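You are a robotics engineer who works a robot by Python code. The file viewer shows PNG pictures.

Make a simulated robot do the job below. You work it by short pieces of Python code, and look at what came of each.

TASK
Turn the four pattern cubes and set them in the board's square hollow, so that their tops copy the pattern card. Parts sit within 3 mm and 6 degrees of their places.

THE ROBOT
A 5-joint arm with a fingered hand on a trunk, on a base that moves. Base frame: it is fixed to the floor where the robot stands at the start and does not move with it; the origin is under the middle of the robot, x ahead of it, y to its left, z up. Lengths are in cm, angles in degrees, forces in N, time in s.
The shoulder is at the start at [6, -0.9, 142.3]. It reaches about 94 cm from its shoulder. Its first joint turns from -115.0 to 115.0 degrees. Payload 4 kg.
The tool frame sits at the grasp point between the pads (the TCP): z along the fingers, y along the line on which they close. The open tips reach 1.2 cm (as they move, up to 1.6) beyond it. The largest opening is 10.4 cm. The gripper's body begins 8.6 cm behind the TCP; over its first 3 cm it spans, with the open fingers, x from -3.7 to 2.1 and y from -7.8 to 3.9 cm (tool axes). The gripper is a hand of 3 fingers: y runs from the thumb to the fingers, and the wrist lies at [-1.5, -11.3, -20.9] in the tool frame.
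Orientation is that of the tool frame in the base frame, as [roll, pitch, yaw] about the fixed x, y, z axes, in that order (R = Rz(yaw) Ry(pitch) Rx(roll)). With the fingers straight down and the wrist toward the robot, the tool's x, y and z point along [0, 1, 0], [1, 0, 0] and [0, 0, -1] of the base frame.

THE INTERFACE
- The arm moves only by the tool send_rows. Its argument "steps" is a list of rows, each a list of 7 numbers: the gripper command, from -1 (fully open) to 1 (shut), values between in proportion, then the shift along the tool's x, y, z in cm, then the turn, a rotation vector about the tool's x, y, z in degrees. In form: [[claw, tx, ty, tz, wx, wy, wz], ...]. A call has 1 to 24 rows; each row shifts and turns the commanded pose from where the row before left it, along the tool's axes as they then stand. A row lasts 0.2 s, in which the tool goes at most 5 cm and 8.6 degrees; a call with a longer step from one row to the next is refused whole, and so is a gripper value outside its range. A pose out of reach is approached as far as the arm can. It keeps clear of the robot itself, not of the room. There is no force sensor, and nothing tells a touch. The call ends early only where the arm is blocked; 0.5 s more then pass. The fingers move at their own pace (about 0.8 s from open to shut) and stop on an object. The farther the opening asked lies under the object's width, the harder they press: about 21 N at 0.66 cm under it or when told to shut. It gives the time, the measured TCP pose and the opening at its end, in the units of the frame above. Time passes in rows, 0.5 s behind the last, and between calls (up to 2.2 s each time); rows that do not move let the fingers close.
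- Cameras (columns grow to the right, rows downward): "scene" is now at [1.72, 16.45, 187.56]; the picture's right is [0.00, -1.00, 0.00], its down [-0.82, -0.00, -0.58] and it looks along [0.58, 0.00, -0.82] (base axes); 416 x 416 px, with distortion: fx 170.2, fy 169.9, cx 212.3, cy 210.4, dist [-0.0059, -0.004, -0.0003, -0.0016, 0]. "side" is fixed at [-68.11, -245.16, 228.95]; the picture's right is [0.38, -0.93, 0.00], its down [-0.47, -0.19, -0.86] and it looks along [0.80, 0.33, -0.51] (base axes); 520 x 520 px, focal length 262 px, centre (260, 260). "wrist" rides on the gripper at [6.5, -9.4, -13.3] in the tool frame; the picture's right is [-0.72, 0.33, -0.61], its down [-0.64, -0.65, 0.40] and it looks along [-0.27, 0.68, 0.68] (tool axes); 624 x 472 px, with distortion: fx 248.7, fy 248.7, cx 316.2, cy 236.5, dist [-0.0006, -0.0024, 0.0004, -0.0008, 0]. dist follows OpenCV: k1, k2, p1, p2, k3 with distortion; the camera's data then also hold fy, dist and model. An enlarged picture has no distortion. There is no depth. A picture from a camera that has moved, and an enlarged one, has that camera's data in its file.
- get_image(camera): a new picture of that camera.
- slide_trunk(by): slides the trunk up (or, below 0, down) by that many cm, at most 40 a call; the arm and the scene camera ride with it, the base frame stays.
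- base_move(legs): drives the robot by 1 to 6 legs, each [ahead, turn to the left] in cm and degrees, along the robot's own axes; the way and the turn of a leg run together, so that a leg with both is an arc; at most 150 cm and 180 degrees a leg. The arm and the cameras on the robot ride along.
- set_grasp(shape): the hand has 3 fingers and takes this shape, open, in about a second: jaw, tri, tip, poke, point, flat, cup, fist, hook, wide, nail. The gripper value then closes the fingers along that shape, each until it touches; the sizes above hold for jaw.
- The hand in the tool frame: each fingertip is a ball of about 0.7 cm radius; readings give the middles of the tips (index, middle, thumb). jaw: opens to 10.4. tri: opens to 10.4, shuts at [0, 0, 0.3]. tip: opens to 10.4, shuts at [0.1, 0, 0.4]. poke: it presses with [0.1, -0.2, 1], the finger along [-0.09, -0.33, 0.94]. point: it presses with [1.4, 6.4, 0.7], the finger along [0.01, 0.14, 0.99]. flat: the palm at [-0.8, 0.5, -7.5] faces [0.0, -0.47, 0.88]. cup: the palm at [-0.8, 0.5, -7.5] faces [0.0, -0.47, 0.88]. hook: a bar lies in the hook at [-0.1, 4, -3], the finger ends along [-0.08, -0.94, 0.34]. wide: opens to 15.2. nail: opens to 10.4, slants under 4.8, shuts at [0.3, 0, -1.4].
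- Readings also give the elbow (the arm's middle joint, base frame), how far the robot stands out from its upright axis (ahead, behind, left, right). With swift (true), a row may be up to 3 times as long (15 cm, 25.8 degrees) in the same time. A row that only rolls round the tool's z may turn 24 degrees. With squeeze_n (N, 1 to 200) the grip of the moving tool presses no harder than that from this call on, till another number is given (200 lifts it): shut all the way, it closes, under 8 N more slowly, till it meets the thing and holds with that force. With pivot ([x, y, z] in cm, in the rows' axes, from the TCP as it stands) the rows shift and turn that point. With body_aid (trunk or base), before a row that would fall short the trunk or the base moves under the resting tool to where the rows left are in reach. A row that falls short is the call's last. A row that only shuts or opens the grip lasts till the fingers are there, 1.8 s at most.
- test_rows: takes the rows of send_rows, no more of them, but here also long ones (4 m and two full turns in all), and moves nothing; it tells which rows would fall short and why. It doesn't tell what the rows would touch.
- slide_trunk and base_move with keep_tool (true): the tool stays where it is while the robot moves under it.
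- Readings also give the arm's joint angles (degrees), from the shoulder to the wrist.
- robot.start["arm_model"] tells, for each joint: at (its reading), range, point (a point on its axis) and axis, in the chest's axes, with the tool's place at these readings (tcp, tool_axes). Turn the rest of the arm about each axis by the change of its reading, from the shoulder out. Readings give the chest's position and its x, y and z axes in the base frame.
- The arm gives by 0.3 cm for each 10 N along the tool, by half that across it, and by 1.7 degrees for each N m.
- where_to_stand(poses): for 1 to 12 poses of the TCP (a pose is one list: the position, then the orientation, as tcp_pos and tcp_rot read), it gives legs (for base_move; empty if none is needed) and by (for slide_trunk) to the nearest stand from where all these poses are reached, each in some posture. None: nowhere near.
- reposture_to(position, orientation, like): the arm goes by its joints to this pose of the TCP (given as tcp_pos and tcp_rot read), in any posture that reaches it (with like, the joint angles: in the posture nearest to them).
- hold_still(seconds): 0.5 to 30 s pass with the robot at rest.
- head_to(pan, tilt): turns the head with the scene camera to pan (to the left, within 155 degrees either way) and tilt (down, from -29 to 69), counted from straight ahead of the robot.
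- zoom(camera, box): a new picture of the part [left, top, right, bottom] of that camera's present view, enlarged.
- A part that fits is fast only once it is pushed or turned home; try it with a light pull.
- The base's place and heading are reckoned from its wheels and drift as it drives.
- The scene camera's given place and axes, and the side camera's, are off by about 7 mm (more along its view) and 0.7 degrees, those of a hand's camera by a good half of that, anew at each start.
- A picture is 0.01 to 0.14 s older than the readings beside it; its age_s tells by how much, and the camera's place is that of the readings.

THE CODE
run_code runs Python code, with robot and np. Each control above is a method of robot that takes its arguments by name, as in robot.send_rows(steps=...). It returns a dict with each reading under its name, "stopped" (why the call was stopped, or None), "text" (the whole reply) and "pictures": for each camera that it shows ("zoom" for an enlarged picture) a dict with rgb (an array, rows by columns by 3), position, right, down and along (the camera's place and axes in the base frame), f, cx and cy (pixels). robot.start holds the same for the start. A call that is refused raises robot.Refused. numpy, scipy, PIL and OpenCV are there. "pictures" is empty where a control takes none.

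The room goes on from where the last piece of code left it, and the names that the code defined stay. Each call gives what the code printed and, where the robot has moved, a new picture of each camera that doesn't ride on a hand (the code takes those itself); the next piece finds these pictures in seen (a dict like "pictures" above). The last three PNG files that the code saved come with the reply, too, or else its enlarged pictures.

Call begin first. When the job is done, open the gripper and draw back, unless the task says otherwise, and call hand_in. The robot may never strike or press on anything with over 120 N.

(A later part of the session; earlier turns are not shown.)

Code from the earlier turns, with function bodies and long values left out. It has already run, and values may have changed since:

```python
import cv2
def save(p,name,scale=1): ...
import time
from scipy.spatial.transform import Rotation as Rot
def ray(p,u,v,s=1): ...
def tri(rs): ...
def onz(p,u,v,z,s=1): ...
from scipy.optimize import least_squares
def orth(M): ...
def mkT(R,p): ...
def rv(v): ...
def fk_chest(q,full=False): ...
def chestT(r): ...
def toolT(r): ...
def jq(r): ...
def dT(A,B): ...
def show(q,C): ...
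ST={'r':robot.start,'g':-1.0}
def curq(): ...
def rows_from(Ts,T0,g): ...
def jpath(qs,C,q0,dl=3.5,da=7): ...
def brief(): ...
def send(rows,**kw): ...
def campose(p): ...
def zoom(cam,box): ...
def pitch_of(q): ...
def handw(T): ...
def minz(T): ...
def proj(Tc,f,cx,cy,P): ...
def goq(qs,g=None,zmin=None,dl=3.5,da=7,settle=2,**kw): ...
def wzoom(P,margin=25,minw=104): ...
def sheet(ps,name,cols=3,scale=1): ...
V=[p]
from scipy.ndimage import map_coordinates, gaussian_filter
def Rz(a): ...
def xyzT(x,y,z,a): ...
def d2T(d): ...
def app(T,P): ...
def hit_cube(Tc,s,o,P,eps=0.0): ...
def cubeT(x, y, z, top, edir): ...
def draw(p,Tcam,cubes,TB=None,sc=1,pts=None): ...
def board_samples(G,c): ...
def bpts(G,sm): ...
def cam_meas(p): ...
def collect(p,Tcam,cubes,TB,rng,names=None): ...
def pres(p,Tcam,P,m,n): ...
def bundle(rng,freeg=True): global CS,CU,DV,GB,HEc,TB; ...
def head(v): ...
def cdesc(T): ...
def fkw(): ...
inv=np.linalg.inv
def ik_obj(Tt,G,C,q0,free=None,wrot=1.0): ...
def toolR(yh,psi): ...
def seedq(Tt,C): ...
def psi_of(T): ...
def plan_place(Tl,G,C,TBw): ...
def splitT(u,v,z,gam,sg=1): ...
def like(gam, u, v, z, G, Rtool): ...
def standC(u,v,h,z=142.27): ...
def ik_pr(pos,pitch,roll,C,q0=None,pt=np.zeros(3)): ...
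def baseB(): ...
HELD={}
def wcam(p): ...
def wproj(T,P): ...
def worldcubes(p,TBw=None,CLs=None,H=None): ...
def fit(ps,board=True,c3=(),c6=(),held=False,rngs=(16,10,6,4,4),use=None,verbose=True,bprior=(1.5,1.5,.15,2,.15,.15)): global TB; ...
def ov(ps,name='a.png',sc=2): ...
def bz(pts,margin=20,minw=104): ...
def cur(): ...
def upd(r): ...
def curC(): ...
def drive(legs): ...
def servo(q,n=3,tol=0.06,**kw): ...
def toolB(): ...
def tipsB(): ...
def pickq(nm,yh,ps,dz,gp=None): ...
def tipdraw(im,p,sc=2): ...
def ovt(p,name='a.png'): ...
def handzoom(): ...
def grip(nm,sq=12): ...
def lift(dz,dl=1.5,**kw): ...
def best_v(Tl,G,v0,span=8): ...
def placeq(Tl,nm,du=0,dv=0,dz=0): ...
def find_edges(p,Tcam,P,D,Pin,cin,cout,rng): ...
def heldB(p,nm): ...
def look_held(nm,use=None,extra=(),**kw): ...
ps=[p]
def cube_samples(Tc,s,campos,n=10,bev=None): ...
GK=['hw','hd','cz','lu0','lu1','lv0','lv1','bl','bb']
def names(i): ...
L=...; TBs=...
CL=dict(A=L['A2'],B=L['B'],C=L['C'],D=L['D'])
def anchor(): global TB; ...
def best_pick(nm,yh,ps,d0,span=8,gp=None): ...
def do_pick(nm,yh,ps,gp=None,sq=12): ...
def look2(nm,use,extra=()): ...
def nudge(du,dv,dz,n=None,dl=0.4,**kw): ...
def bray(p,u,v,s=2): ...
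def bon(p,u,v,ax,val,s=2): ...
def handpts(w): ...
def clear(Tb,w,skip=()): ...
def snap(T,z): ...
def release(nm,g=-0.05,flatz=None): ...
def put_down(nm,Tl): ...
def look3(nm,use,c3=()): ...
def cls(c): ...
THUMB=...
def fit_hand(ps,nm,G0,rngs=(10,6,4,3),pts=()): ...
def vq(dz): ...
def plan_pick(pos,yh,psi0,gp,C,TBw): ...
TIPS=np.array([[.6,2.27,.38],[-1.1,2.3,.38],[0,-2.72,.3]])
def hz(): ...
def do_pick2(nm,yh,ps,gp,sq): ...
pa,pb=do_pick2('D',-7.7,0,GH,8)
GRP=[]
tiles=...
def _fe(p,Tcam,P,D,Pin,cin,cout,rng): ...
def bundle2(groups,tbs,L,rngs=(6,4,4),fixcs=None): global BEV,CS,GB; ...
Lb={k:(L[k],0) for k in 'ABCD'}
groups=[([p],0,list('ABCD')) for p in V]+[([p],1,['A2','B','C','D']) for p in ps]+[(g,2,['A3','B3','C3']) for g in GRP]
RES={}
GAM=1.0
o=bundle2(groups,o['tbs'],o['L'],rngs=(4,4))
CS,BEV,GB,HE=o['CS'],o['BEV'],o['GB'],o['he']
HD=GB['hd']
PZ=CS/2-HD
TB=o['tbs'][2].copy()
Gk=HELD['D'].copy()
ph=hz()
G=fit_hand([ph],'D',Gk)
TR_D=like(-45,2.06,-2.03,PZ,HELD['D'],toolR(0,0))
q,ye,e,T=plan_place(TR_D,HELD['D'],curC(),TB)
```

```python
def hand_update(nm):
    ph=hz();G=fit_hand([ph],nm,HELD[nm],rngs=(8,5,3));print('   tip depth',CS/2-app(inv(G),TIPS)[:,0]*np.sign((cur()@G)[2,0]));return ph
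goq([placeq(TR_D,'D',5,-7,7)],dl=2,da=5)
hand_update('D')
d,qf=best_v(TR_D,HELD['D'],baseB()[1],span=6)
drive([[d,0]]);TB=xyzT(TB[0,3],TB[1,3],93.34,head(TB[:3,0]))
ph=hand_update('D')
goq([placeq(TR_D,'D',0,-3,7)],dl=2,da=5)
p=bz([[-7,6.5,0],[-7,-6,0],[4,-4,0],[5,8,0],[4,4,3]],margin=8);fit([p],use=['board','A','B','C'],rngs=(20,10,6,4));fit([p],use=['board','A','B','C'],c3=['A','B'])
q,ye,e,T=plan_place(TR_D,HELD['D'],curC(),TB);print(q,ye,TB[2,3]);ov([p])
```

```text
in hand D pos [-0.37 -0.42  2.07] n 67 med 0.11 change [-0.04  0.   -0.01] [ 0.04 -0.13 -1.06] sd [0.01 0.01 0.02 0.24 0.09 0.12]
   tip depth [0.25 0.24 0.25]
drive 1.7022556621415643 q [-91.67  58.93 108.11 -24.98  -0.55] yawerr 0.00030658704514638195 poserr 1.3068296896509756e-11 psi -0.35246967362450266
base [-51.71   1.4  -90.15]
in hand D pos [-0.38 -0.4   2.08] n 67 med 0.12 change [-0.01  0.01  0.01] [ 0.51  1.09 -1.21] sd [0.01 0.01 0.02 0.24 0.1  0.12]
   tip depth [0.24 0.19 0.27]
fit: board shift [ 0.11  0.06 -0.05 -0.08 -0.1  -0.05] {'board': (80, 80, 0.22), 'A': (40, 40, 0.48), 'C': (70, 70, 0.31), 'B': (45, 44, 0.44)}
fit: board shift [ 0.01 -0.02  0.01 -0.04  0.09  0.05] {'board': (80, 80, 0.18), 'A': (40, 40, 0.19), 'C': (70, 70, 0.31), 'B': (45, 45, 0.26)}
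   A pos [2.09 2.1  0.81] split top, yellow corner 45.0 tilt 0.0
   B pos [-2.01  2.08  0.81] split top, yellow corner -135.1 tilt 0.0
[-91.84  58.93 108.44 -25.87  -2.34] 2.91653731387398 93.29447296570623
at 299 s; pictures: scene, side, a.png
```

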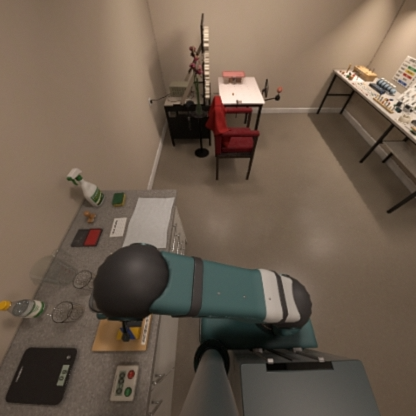

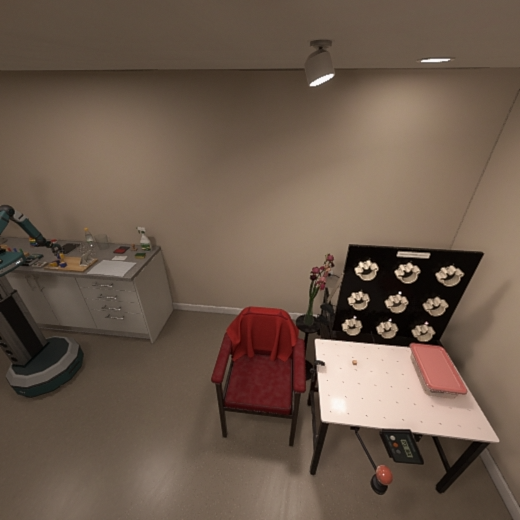

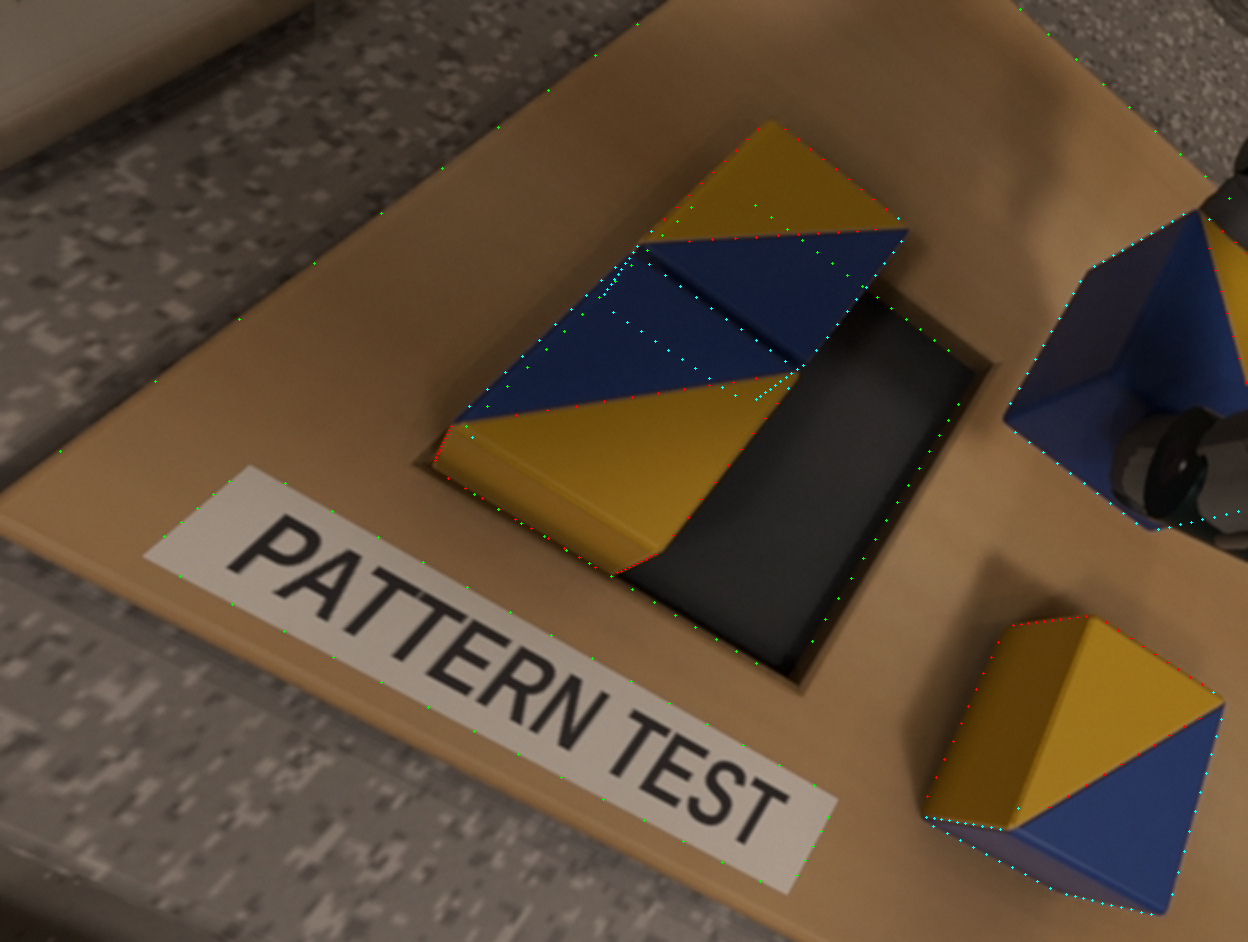

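```python
goq([placeq(TR_D,'D',6,-8,7),placeq(TR_D,'D',6,-8,2.2)],dl=2,da=5)
hand_update('D')
send([[1,0,0,0,0,0,0]]*3,squeeze_n=12)
for i in range(4):
    ph=hand_update('D');q,ye,e,T=plan_place(TR_D,HELD['D'],curC(),TB);print('   yawerr',ye,ST['r']['gripper_width'])
    upd(robot.hold_still(seconds=1.0))
```

```text
in hand D pos [-0.37 -0.42  2.07] n 67 med 0.10 change [ 0.01 -0.01 -0.01] [-0.01  0.24 -0.08] sd [0.01 0.01 0.02 0.23 0.1  0.11]
   tip depth [0.25 0.2  0.28]
in hand D pos [-0.32 -0.42  2.03] n 68 med 0.08 change [ 0.05 -0.   -0.04] [ 0.52 -0.54  0.99] sd [0.01 0.01 0.02 0.22 0.09 0.11]
   tip depth [0.26 0.22 0.33]
   yawerr 1.4942701561010436 3.39
in hand D pos [-0.33 -0.42  2.03] n 68 med 0.07 change [-0.01  0.    0.  ] [ 0.09 -0.14  0.29] sd [0.01 0.01 0.02 0.22 0.09 0.11]
   tip depth [0.25 0.22 0.34]
   yawerr 1.0203134429424012 3.39
in hand D pos [-0.34 -0.43  2.02] n 68 med 0.07 change [-0.01 -0.01 -0.01] [ 0.32  0.02 -0.66] sd [0.01 0.01 0.02 0.22 0.1  0.11]
   tip depth [0.25 0.22 0.36]
   yawerr 1.6675158773520777 3.45
in hand D pos [-0.34 -0.43  2.02] n 68 med 0.07 change [-0.  0.  0.] [ 0.01  0.02 -0.02] sd [0.01 0.01 0.02 0.22 0.09 0.11]
   tip depth [0.25 0.21 0.36]
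   yawerr 1.7184282646243494 3.45
at 305 s; pictures: scene, side, 321_zoom.png, 323_zoom.png, 325_zoom.png
```

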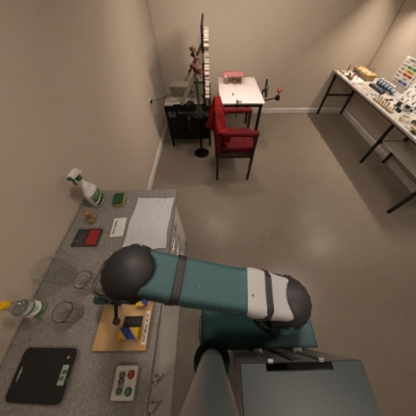

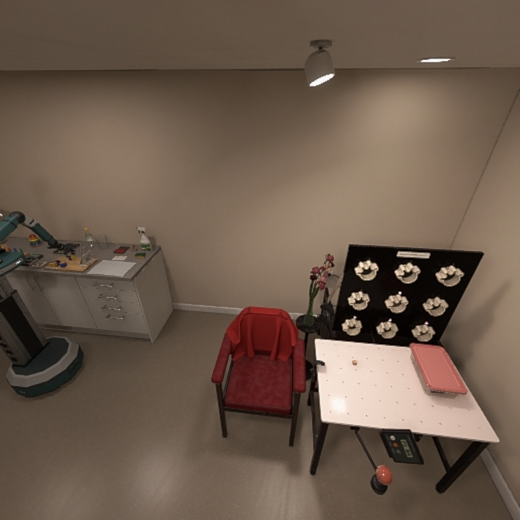

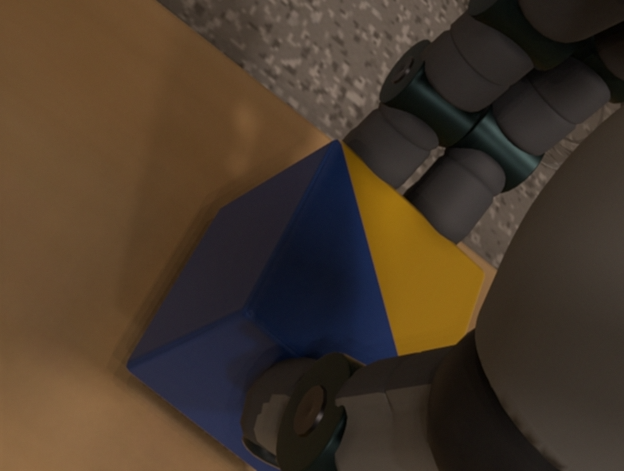

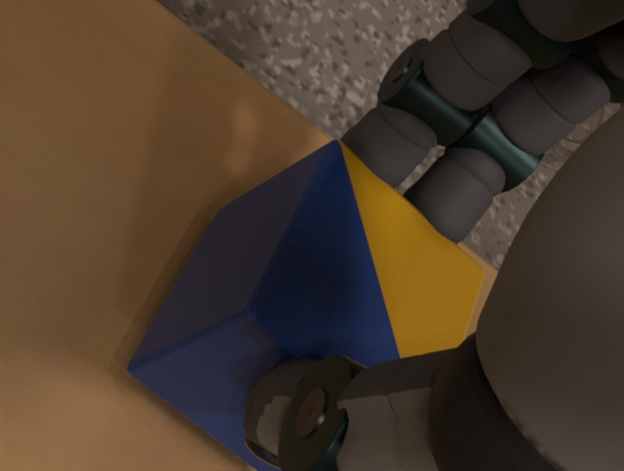

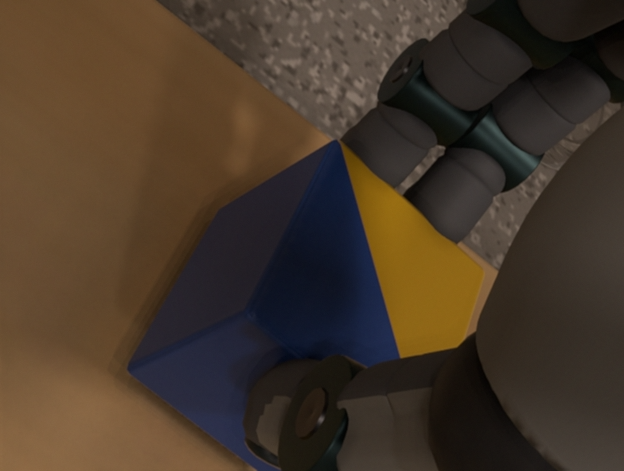

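```python
def fit_hand(ps,nm,G0,rngs=(10,6,4,3),prior=(.5,.5,.5,6,6,6),occ=False):
    G=G0.copy()
    for rng in rngs:
        OB=[]
        for p in ps:
            im=np.asarray(p['rgb']).astype(float);K=(p['f'],p['cx']-.5,p['cy']-.5);Tc=HE
            sm=cube_samples(G,CS,Tc[:3,3],n=16)
            Pl=np.array([s_[0]*CS/2+s_[1] for s_ in sm]);P=app(G,Pl);D=np.array([s_[2] for s_ in sm])@G[:3,:3].T
            hid=np.zeros(len(P),bool)
            if occ:
                Tb=inv(TB)@p.get('Tc',wcam(p))@inv(HE);Pb=app(Tb,P);o=(Tb@HE)[:3,3];hid|=Pb[:,2]<0.1
                for k,T in CL.items():
                    if k!=nm: hid|=hit_cube(T,CS,o,Pb,0.12)
            uv,_=proj(Tc,*K,P);u2,_=proj(Tc,*K,P+.05*D);t=u2-uv;t/=np.linalg.norm(t,axis=1)[:,None];n=np.c_[-t[:,1],t[:,0]]
            ss=np.arange(-rng-4,rng+4.01,.5);prof=0
            for k in range(-3,4):
                X=uv[:,None]+n[:,None]*ss[None,:,None]+t[:,None]*k
                prof=prof+np.stack([map_coordinates(im[...,c],[X[...,1],X[...,0]],order=1,mode='nearest') for c in range(3)],-1)/7
            g=np.linalg.norm(prof[:,4:]-prof[:,:-4],axis=-1);keep=[];m=[]
            full=(uv-[p['cx'],p['cy']])/p['f']*248.7+[316.2,236.5]
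            for i in range(len(P)):
                if hid[i] or cv2.pointPolygonTest(THUMB,(float(full[i,0]),float(full[i,1])),True)>-1.5 or not(8<uv[i,0]<615 and 8<uv[i,1]<462):continue
                js=np.arange(8,len(ss)-8);j=js[np.argmax(g[i,js-2])]
                if g[i,j-2]<10:continue
                e=prof[i,j+6]-prof[i,j-6];w=(prof[i,j-6:j+7]-prof[i,j-6])@e/(e@e)
                keep.append(i);m.append(uv[i]+n[i]*(ss[j+6]-np.trapezoid(np.clip(w,-.1,1.1),dx=.5)))
            OB.append((p,Pl[keep],np.array(m),n[keep]))
        mk=lambda x:mkT(rv(x[3:])@G[:3,:3],G[:3,3]+x[:3])
        def f(x,raw=False):
            R=np.concatenate([pres(p,HE,app(mk(x),Pl),m,n) for p,Pl,m,n in OB])
            if raw:return R
            M=mk(x);dv=np.r_[M[:3,3]-G0[:3,3],np.degrees(Rot.from_matrix(M[:3,:3]@G0[:3,:3].T).as_rotvec())]
            cc=max(.7,rng/4);return np.r_[np.sign(R)*cc*np.sqrt(np.log1p((R/cc)**2))/.5,dv/prior]
        s=least_squares(f,np.zeros(6),x_scale=[.1]*3+[1]*3);R=f(s.x,True);G=mk(s.x)
    print('in hand',nm,'pos',G[:3,3],'n',len(R),'med %.2f'%np.median(abs(R)),'change',G[:3,3]-G0[:3,3],np.degrees(Rot.from_matrix(G[:3,:3]@G0[:3,:3].T).as_rotvec()))
    HELD[nm]=G
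    for p in ps: p['Tc']=p.get('Tc',wcam(p));p['cubes']={nm:p['Tc']@inv(HE)@G};p['TB']=TB
    return G
def look4(nm,use,c3=()):
    c=(toolB()@HELD[nm])[:3,3]
    p=bz([[-7,6.5,0],[-7,-5,0],[4,-4,0],[5,8,0],[4,4,3]],margin=8);ph=hz()
    fit([p],use=use,c3=c3,rngs=(8,5,4),bprior=(.3,.3,.08,.3,.1,.1))
    ph['Tc']=p['Tc'];fit_hand([ph],nm,HELD[nm],rngs=(8,5,3),prior=(.1,.04,.08,1.5,3,2),occ=True)
    p['cubes'].update(ph['cubes']);T=heldB(p,nm);up=T[:3,0]*np.sign(T[2,0])
    print('   => centre',T[:3,3],'bottom',T[:3,3]-up*CS/2,'yellow %.1f'%head(T[:3,1]+T[:3,2]),'lean',np.degrees(up[:2]));return p,ph,T
lift(5)
d,qf=best_v(TR_D,HELD['D'],baseB()[1],span=6)
drive([[d,0]]);TB=xyzT(TB[0,3],TB[1,3],93.32,head(TB[:3,0]))
goq([placeq(TR_D,'D',0,-3,6)],dl=2,da=5)
p=bz([[-7,6.5,0],[-7,-6,0],[4,-4,0],[5,8,0],[4,4,3]],margin=8);fit([p],use=['board','A','B','C'],rngs=(20,10,6,4))
hand_update('D')
goq([placeq(TR_D,'D',0,-0.6,5),placeq(TR_D,'D',0,-0.45,3),placeq(TR_D,'D',0,-0.35,1.6)],dl=1)
p,ph,T=look4('D',['board','A','B','C']);ov([p,ph])
```

```text
drive -1.609871451836339 q [-90.    59.18 108.84 -27.43  -1.66] yawerr 0.00021441018746286416 poserr 9.256242836851261e-12 psi -1.0425655723763922
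base [-51.82   3.08 -90.03]
fit: board shift [-0.18 -0.04 -0.19 -0.02  0.    0.  ] {'board': (79, 79, 0.19), 'A': (40, 40, 0.19), 'C': (70, 70, 0.3), 'B': (45, 45, 0.25)}
in hand D pos [-0.35 -0.41  2.04] n 68 med 0.08 change [-0.01  0.01  0.01] [-0.01 -0.17  0.04]
   tip depth [0.23 0.2  0.35]
fit: board shift [ 0.01 -0.03 -0.02 -0.01 -0.03  0.02] {'board': (66, 66, 0.2), 'A': (33, 33, 0.22), 'C': (48, 48, 0.28), 'B': (35, 33, 0.25)}
in hand D pos [-0.34 -0.42  2.03] n 46 med 0.11 change [ 0.01 -0.01 -0.01] [ 0.09  0.27 -0.21]
   => centre [ 2.05 -2.35  2.41] bottom [ 2.06 -2.33  0.43] yellow -45.5 lean [-0.15 -0.34]
at 312 s; pictures: scene, side, a.png
```

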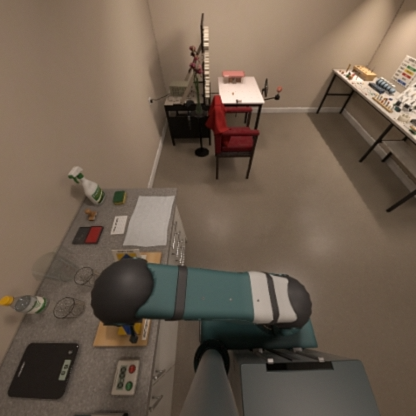

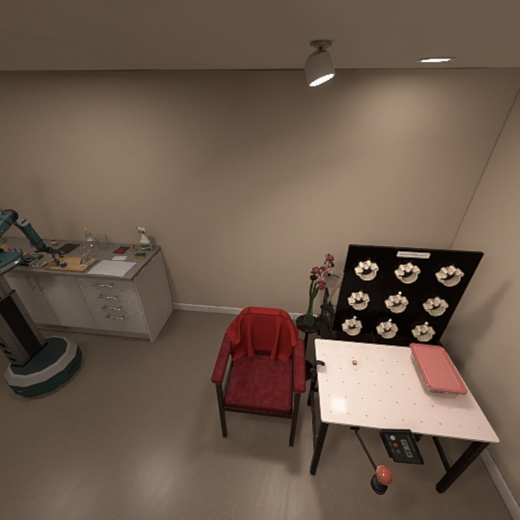

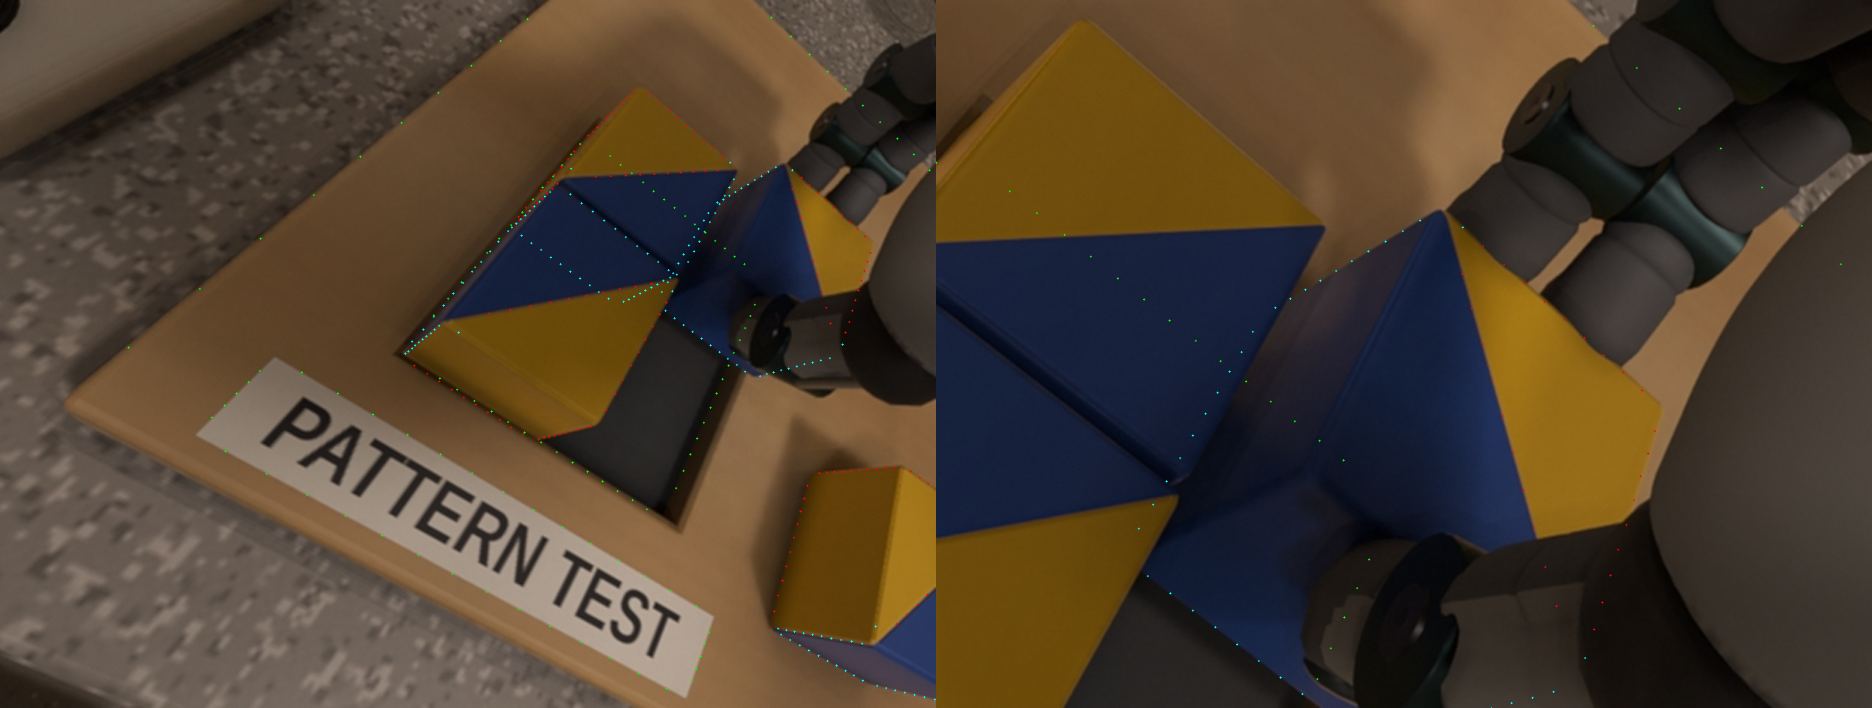

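```python
def center(nm,T,u,v,dz=0):
    b=T[:3,3]-T[:3,0]*np.sign(T[2,0])*CS/4
    nudge(u-b[0],v-b[1],dz,dl=0.12)
U=['board','A','B','C']
center('D',T,1.97,-1.97,-0.15);p,ph,T=look4('D',U)
center('D',T,1.97,-1.97,0);nudge(0,0,-0.35,dl=0.12);p,ph,T=look4('D',U)
nudge(0,0,-0.3,dl=0.12);p,ph,T=look4('D',U);ov([p,ph])
```

```text
fit: board shift [ 0.06  0.04  0.02  0.01 -0.01 -0.03] {'board': (65, 65, 0.24), 'A': (30, 29, 0.22), 'C': (52, 52, 0.23), 'B': (35, 35, 0.18)}
in hand D pos [-0.36 -0.45  2.02] n 38 med 0.11 change [-0.01 -0.03 -0.01] [-0.3  -0.1   0.73]
   => centre [ 1.87 -2.04  2.24] bottom [ 1.89 -2.03  0.26] yellow -45.7 lean [-0.52 -0.22]
fit: board shift [-0.07 -0.03 -0.01 -0.03 -0.02  0.01] {'board': (65, 64, 0.22), 'A': (27, 27, 0.23), 'C': (47, 47, 0.23), 'B': (35, 35, 0.22)}
in hand D pos [-0.4  -0.46  2.05] n 27 med 0.10 change [-0.05 -0.01  0.03] [ 0.08  0.18 -1.86]
   => centre [ 2.   -1.95  1.87] bottom [ 2.01 -1.93 -0.11] yellow -43.8 lean [-0.33 -0.41]
fit: board shift [ 0.07 -0.01  0.02  0.02 -0.02 -0.02] {'board': (65, 64, 0.21), 'A': (28, 27, 0.2), 'C': (46, 46, 0.25), 'B': (35, 35, 0.18)}
in hand D pos [-0.36 -0.46  2.05] n 27 med 0.18 change [ 0.04  0.   -0.  ] [-1.09  0.45  0.04]
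   => centre [ 1.98 -2.    1.56] bottom [ 2.03 -1.97 -0.42] yellow -43.9 lean [-1.48 -0.85]
at 316 s; pictures: scene, side, a.png
```

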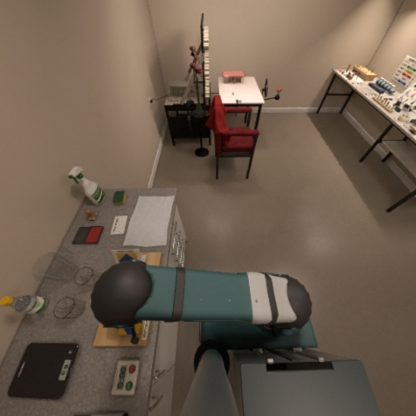

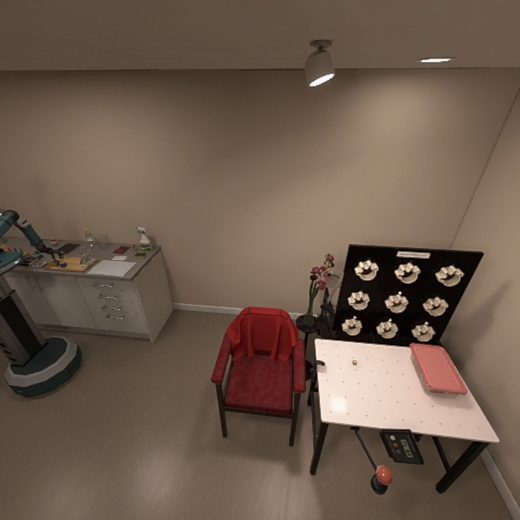

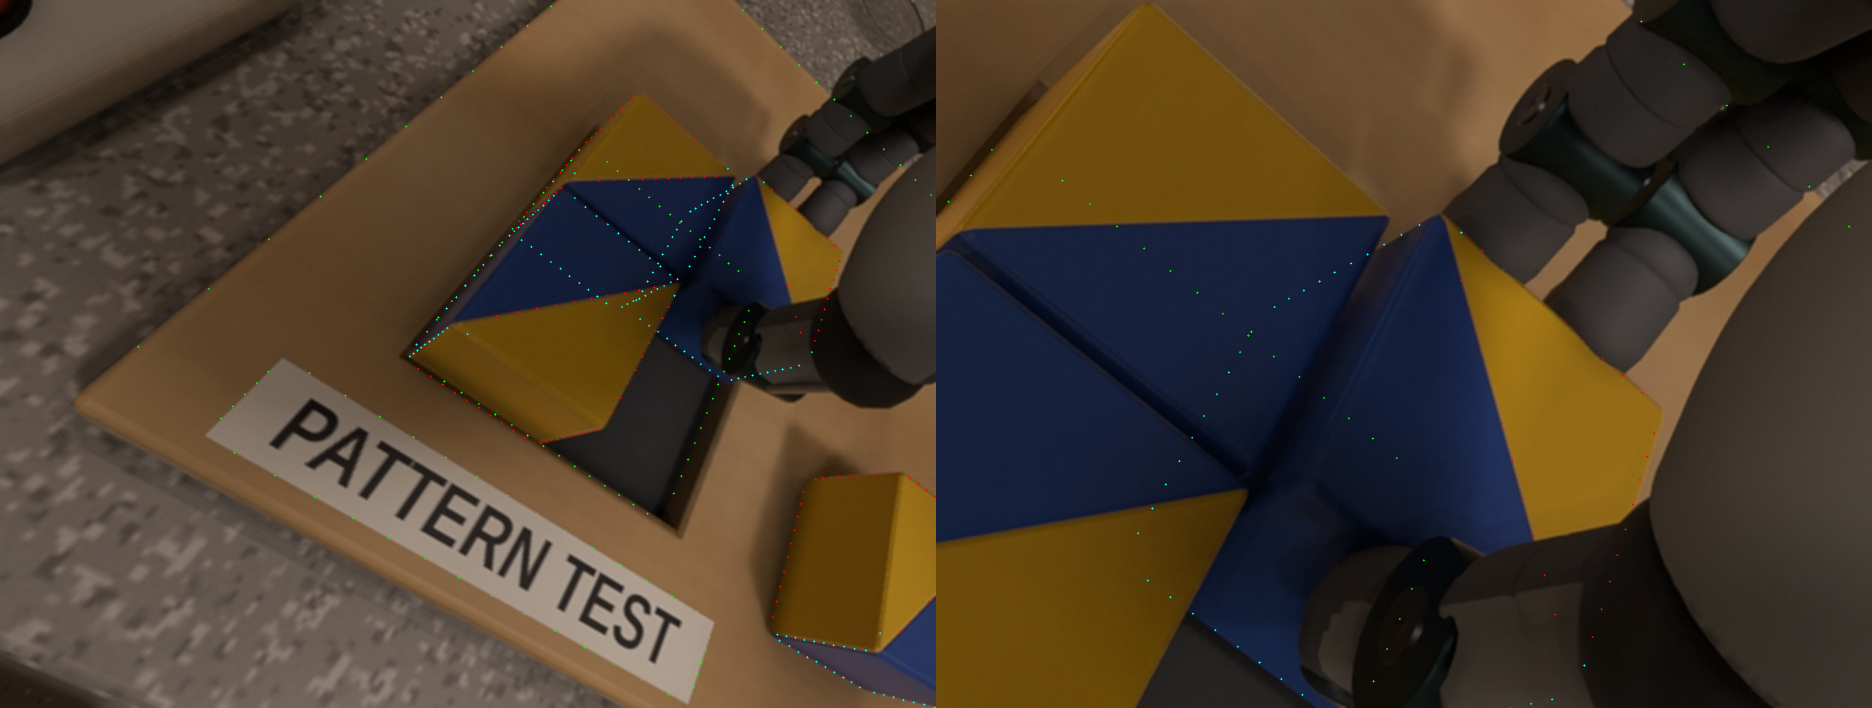

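```python
nudge(0,0,-0.55,dl=0.12);p,ph,T=look4('D',U)
center('D',T,2.12,-2.03,-(T[2,3]-PZ-0.08));p,ph,T=look4('D',U)
release('D',g=0.0,flatz=PZ);lift(5)
goq(ik_pr(app(TB,[2,-8,11]),56,0,curC())[0],zmin=TB[2,3]+6)
p=bz([[-7,6.5,0],[-7,-6,0],[4,-4,3],[5,8,0],[4,4,3]],margin=8);fit([p],c3=['A','B','D']);ov([p])
```

```text
fit: board shift [ 0.01  0.05  0.01 -0.01 -0.   -0.04] {'board': (64, 63, 0.26), 'A': (28, 27, 0.27), 'C': (45, 45, 0.18), 'B': (35, 35, 0.18)}
in hand D pos [-0.37 -0.46  2.05] n 24 med 0.08 change [-0.01 -0.    0.  ] [-0.26 -0.01  0.05]
   => centre [ 1.93 -1.96  1.04] bottom [ 1.99 -1.93 -0.94] yellow -43.9 lean [-1.7 -0.9]
fit: board shift [-0.02 -0.02 -0.01  0.02 -0.02 -0.02] {'board': (65, 65, 0.24), 'A': (28, 27, 0.26), 'C': (43, 43, 0.21), 'B': (35, 35, 0.24)}
in hand D pos [-0.38 -0.46  2.05] n 24 med 0.05 change [-0.01 -0.    0.  ] [ 0.04 -0.01 -0.12]
   => centre [ 2.13 -2.04  0.85] bottom [ 2.18 -2.01 -1.13] yellow -43.8 lean [-1.55 -0.85]
released 5.19 pos [ 2.13 -2.05  0.85] split top, yellow corner -43.8 tilt 1.8
fit: board shift [-0.02 -0.   -0.05  0.07  0.01  0.04] {'board': (65, 58, 0.15), 'C': (69, 66, 0.32), 'B': (36, 36, 0.18), 'A': (36, 36, 0.3), 'D': (44, 43, 0.31)}
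   A pos [2.1  2.12 0.81] split top, yellow corner 45.3 tilt 0.0
   B pos [-2.    2.09  0.81] split top, yellow corner -135.4 tilt 0.0
   D pos [ 2.1  -2.02  0.81] split top, yellow corner -45.2 tilt 0.0
at 323 s; pictures: scene, side, a.png
```

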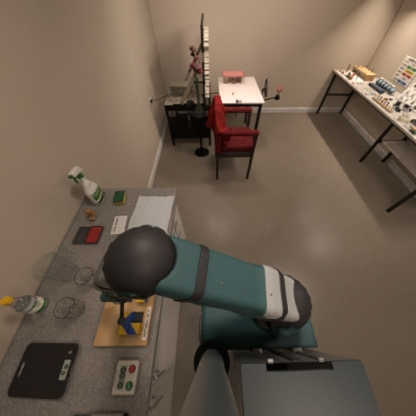

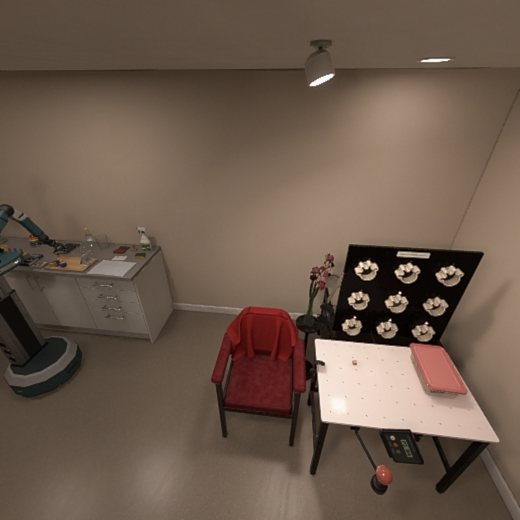

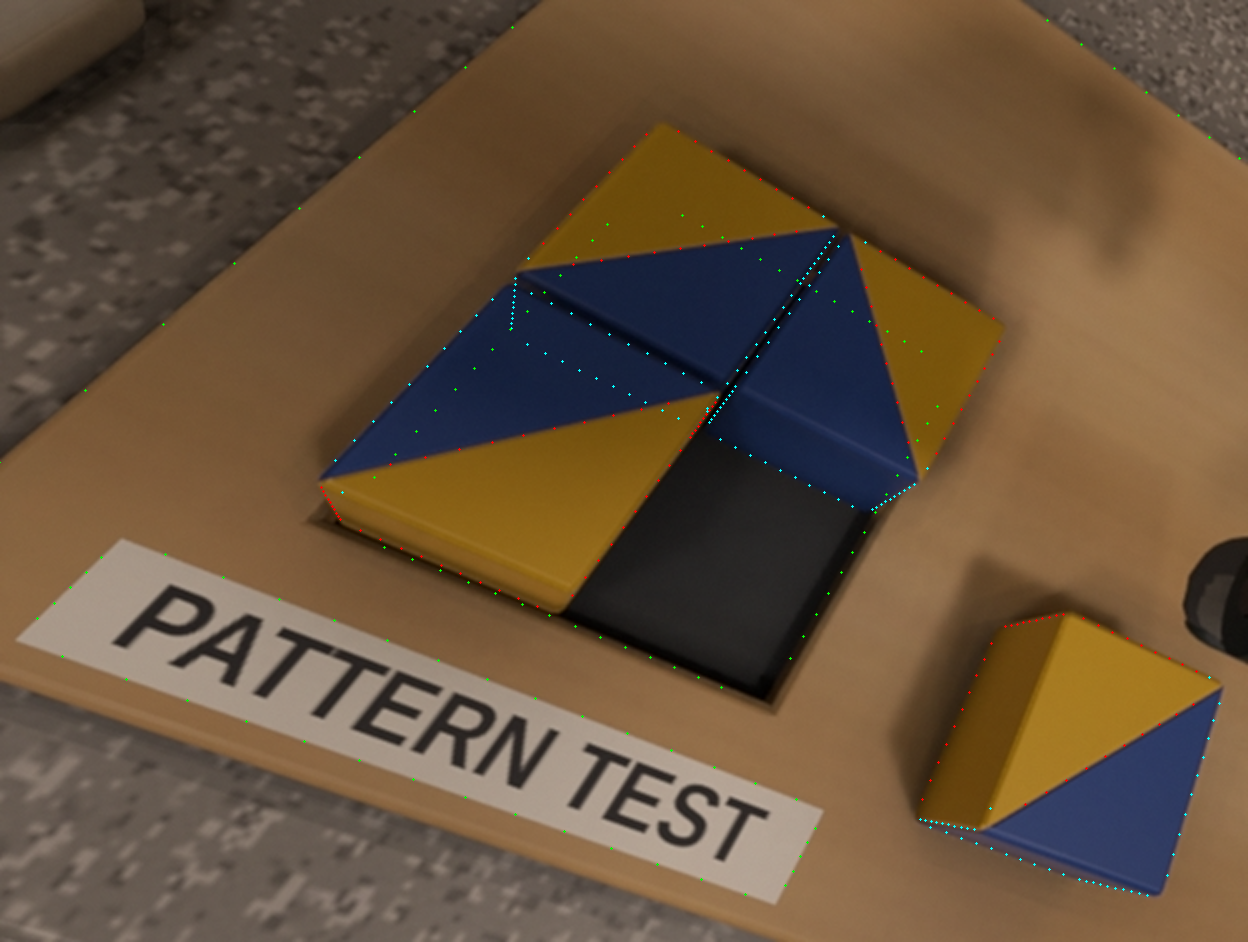

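```python
GH=np.array([-0.25,-0.3,2.03])
d,qf=best_pick('C',1.5,0,9,span=6,gp=GH)
drive([[d,0]]);TB=xyzT(TB[0,3],TB[1,3],93.28,head(TB[:3,0]))
goq([pickq('C',1.5,0,9,GH)],g=-0.15,zmin=TB[2,3]+6)
p=bz([[-7,6.5,0],[-7,-12,0],[4,-4,3],[5,8,0],[4,4,3]],margin=8);fit([p],rngs=(20,10,6,4));fit([p],c3=['C'])
q,psi,e,T=plan_pick(CL['C'][:3,3],1.5,0,GH,curC(),TB);print(psi,clear(T,6.0))
pa,pb=do_pick2('C',1.5,0,GH,12);ov([pa,pb])
```

```text
drive 9.095680603373413 [-91.47  54.99 119.53 -33.55  -0.12] 4.7491909546575524e-05 1.5870026085162555e-12
base [-51.72  -6.1  -89.96]
fit: board shift [ 0.1   0.04  0.09 -0.04 -0.04 -0.04] {'board': (68, 68, 0.09), 'C': (78, 77, 0.14), 'B': (35, 35, 0.15), 'A': (33, 29, 0.28), 'D': (46, 33, 0.3)}
fit: board shift [ 0.01  0.   -0.   -0.02 -0.04 -0.03] {'board': (68, 68, 0.15), 'C': (78, 77, 0.12), 'B': (35, 35, 0.13), 'A': (33, 29, 0.3), 'D': (46, 35, 0.32)}
   C pos [-2.97 -9.65  1.98] split top, yellow corner 46.7 tilt 0.0
0.054545666000713665 {'card': 12.42, 'board': 2.79, 'A': 8.13, 'B': 8.15, 'C': 0.73, 'D': 4.04}
[-0.04 -0.03 -0.02  0.23 -0.02  0.02]
in hand C pos [-0.29 -0.4   1.97] n 90 med 0.08 change [-0.01 -0.06 -0.04] [0.06 0.06 0.14]
tip depth [0.29 0.29 0.41]
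in hand C pos [-0.26 -0.34  2.06] n 90 med 0.08 change [ 0.01 -0.05 -0.05] [0.05 0.04 0.05]
tip depth [0.19 0.19 0.31]
grip 3.36 [[0.62, 2.26, 0.43], [-1.09, 2.39, 0.4], [-0.01, -2.74, 0.24]]
in hand C pos [-0.26 -0.27  2.07] n 91 med 0.10 change [0.   0.07 0.01] [ 0.05  0.05 -0.1 ]
in hand C pos [-0.25 -0.29  2.09] n 91 med 0.11 change [ 0.01 -0.02  0.02] [ 0.19  0.27 -0.35]
tip depth [0.16 0.16 0.3 ] 3.26
at 333 s; pictures: scene, side, a.png
```

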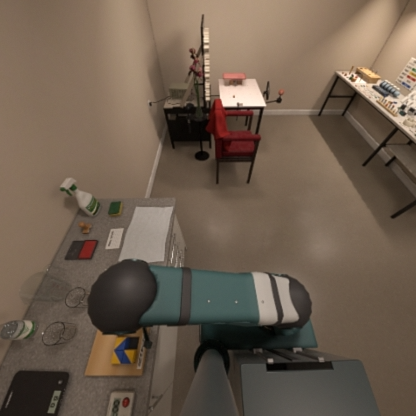

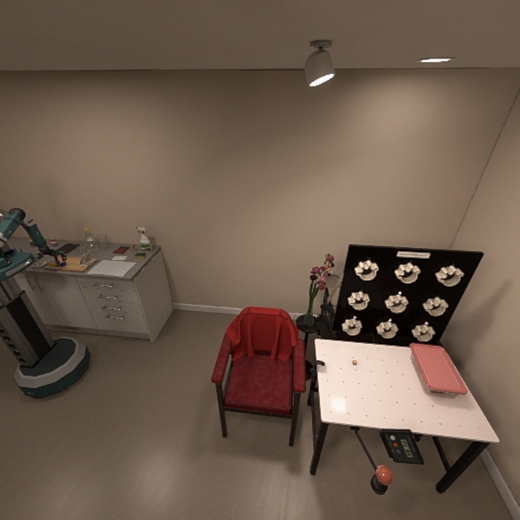

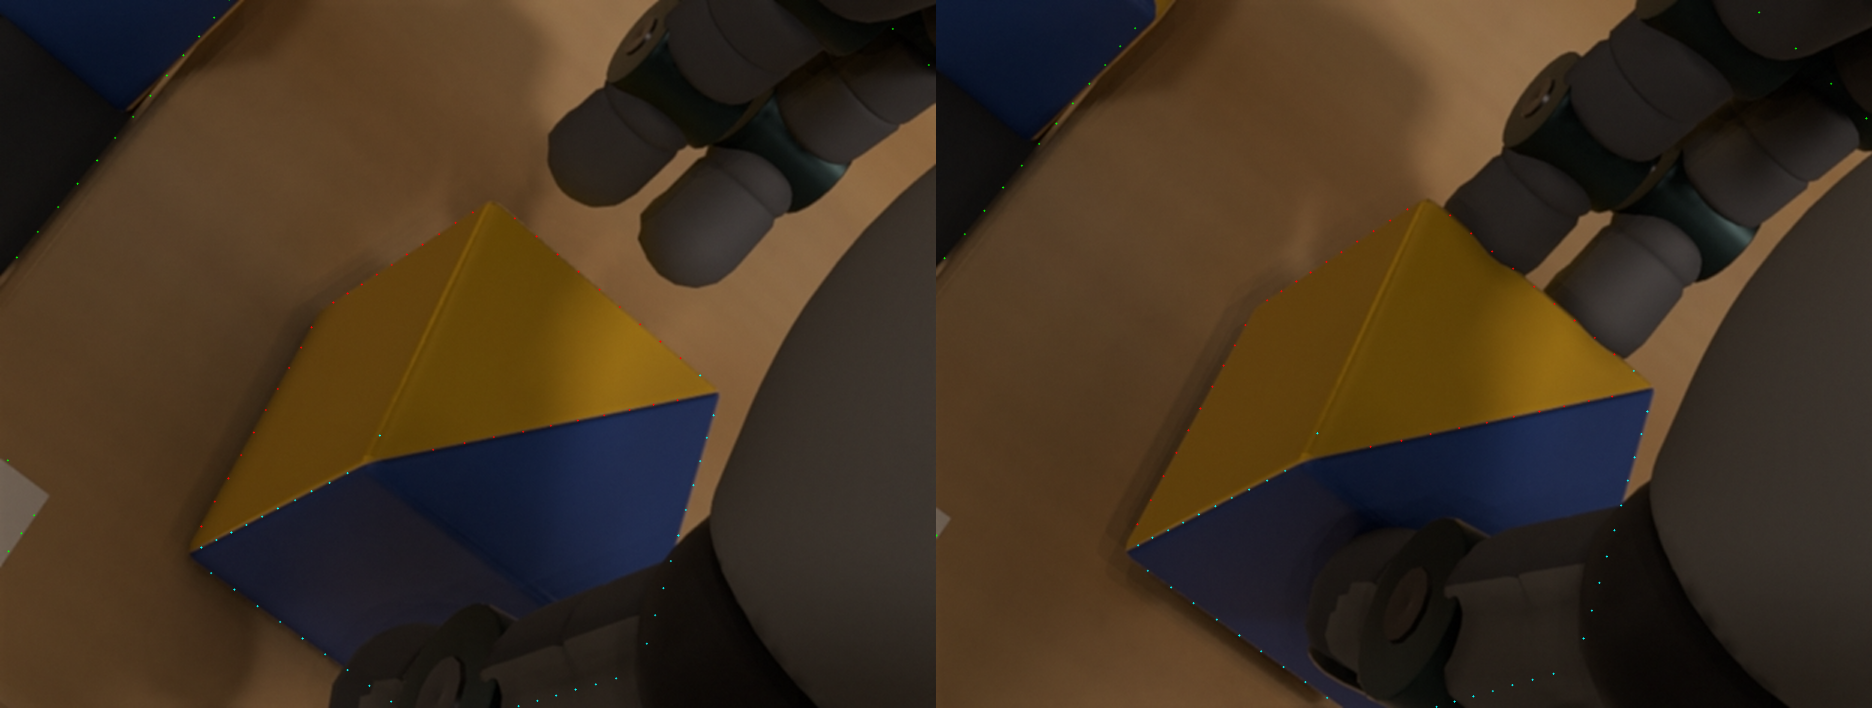

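```python
upd(robot.hold_still(seconds=2));hand_update('C')
nudge(0,-8,0.4,dl=1.0);hand_update('C')
BR_C=like(45,-2.0,-2.0,PZ,HELD['C'],toolR(0,0))
d,qf=best_v(BR_C,HELD['C'],3,span=6)
assert -12<d<-6
drive([[d,0]]);TB=xyzT(TB[0,3],TB[1,3],93.30,head(TB[:3,0]))
ph=hand_update('C')
p=bz([[-7,6.5,0],[-7,-6,0],[4,-4,3],[5,8,0],[4,4,3]],margin=8);fit([p],use=['board','A','B','D'],rngs=(20,10,6,4))
q,ye,e,T=plan_place(BR_C,HELD['C'],curC(),TB);print(q,ye,psi_of(T),cdesc(toolB()@HELD['C']));ov([p,ph])
```

```text
in hand C pos [-0.23 -0.33  2.05] n 91 med 0.09 change [ 0.02 -0.04 -0.04] [ 0.01 -0.03  0.59]
   tip depth [0.2  0.19 0.34]
in hand C pos [-0.23 -0.32  2.06] n 90 med 0.13 change [-0.    0.01  0.01] [-0.05  0.04  0.01]
   tip depth [0.19 0.18 0.33]
drive -9.326149592000592 q [-89.56  57.38 116.91 -33.84  -0.51] yawerr -1.0531082885015543e-05 poserr 4.95409330586699e-13 psi -0.268838621953205
base [-51.83   3.03 -89.82]
in hand C pos [-0.23 -0.33  2.05] n 90 med 0.11 change [ 0.   -0.01 -0.01] [ 0.03 -0.04  0.09]
   tip depth [0.2  0.19 0.34]
fit: board shift [-0.13  0.04 -0.14  0.02 -0.02 -0.  ] {'board': (69, 67, 0.16), 'A': (37, 35, 0.31), 'D': (46, 40, 0.25), 'B': (36, 36, 0.2)}
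[-89.45  57.37 117.09 -33.99  -0.43] -0.1866548496967316 -0.22970952075792367 pos [-2.94 -8.17  3.46] split top, yellow corner 37.3 tilt 0.5
at 338 s; pictures: scene, side, a.png
```

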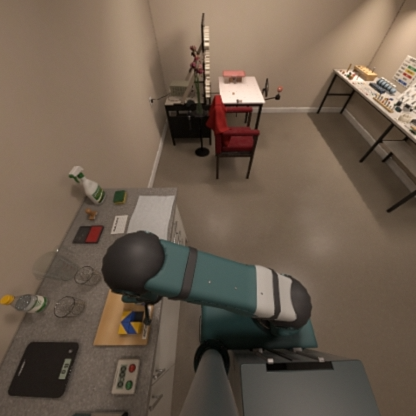

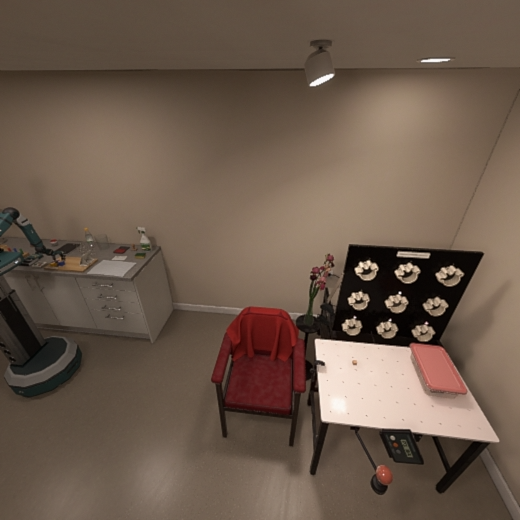

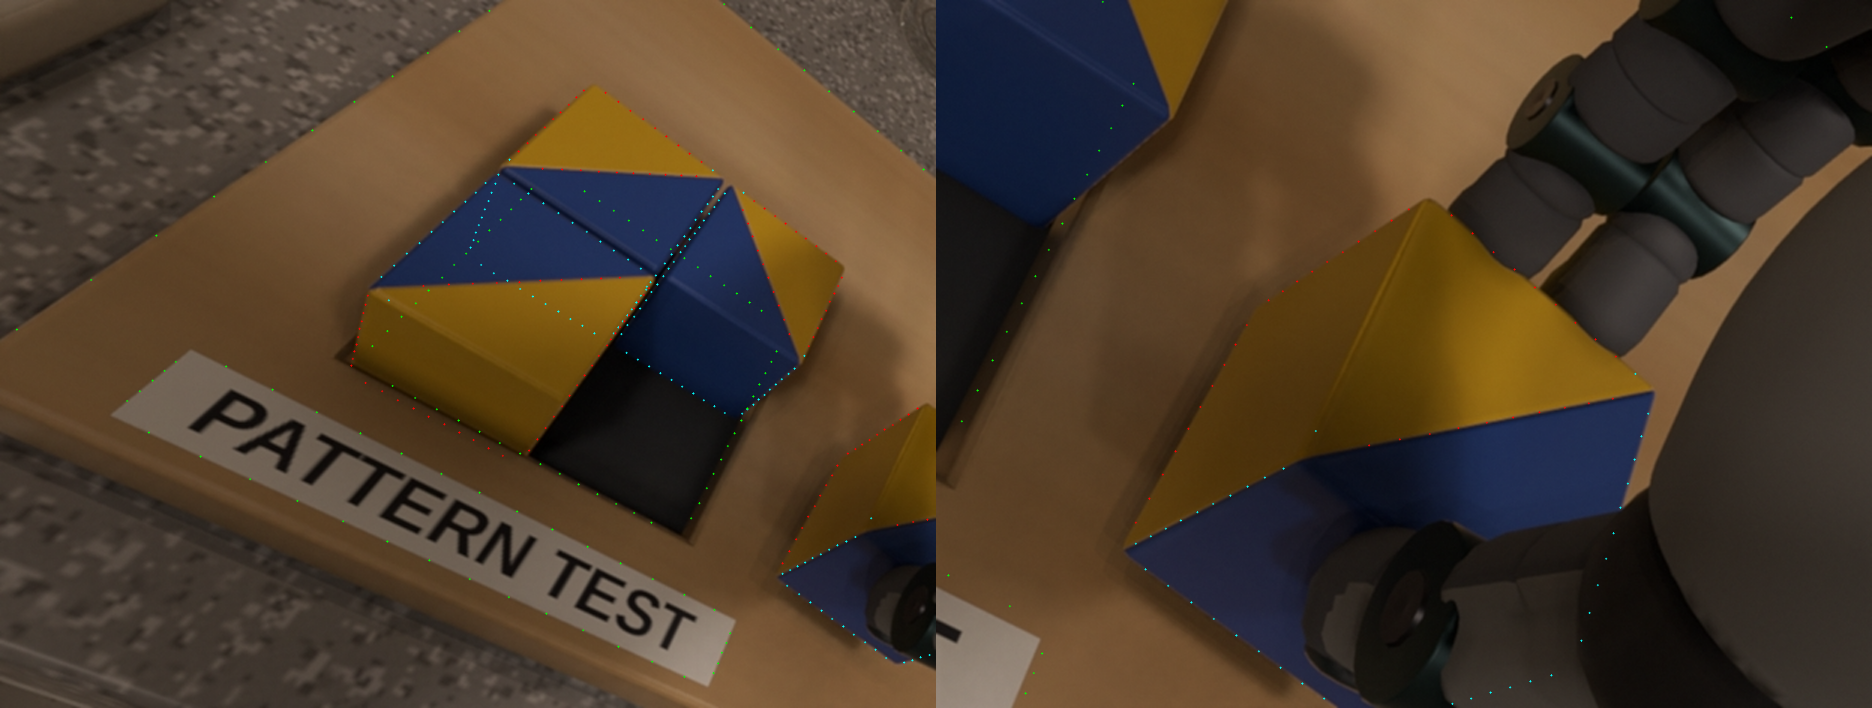

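```python
U=['board','A','B','D']
goq([placeq(BR_C,'C',-1.0,-3,2.6),placeq(BR_C,'C',-0.6,-0.6,2.2),placeq(BR_C,'C',-0.4,-0.4,1.65)],dl=0.8)
p,ph,T=look4('C',U)
center('C',T,-2.03,-2.02,0);p,ph,T=look4('C',U);ov([p,ph])
```

```text
fit: board shift [ 0.07  0.01  0.01  0.01  0.02 -0.01] {'board': (53, 52, 0.13), 'A': (29, 26, 0.29), 'D': (8, 7, 0.4), 'B': (25, 22, 0.25)}
in hand C pos [-0.21 -0.35  2.02] n 72 med 0.11 change [ 0.02 -0.02 -0.03] [ 0.01  0.03 -0.07]
   => centre [-2.37 -2.3   2.48] bottom [-2.37 -2.3   0.5 ] yellow 44.4 lean [ 0.04 -0.01]
fit: board shift [ 0.03  0.1   0.01  0.06  0.02 -0.01] {'board': (53, 52, 0.16), 'A': (28, 26, 0.32), 'D': (5, 4, 0.43), 'B': (26, 19, 0.23)}
in hand C pos [-0.21 -0.35  2.02] n 64 med 0.06 change [-0.   -0.01 -0.01] [-0.21 -0.29  0.06]
   => centre [-2.12 -2.    2.49] bottom [-2.11 -2.01  0.51] yellow 44.4 lean [-0.15  0.12]
at 342 s; pictures: scene, side, a.png
```

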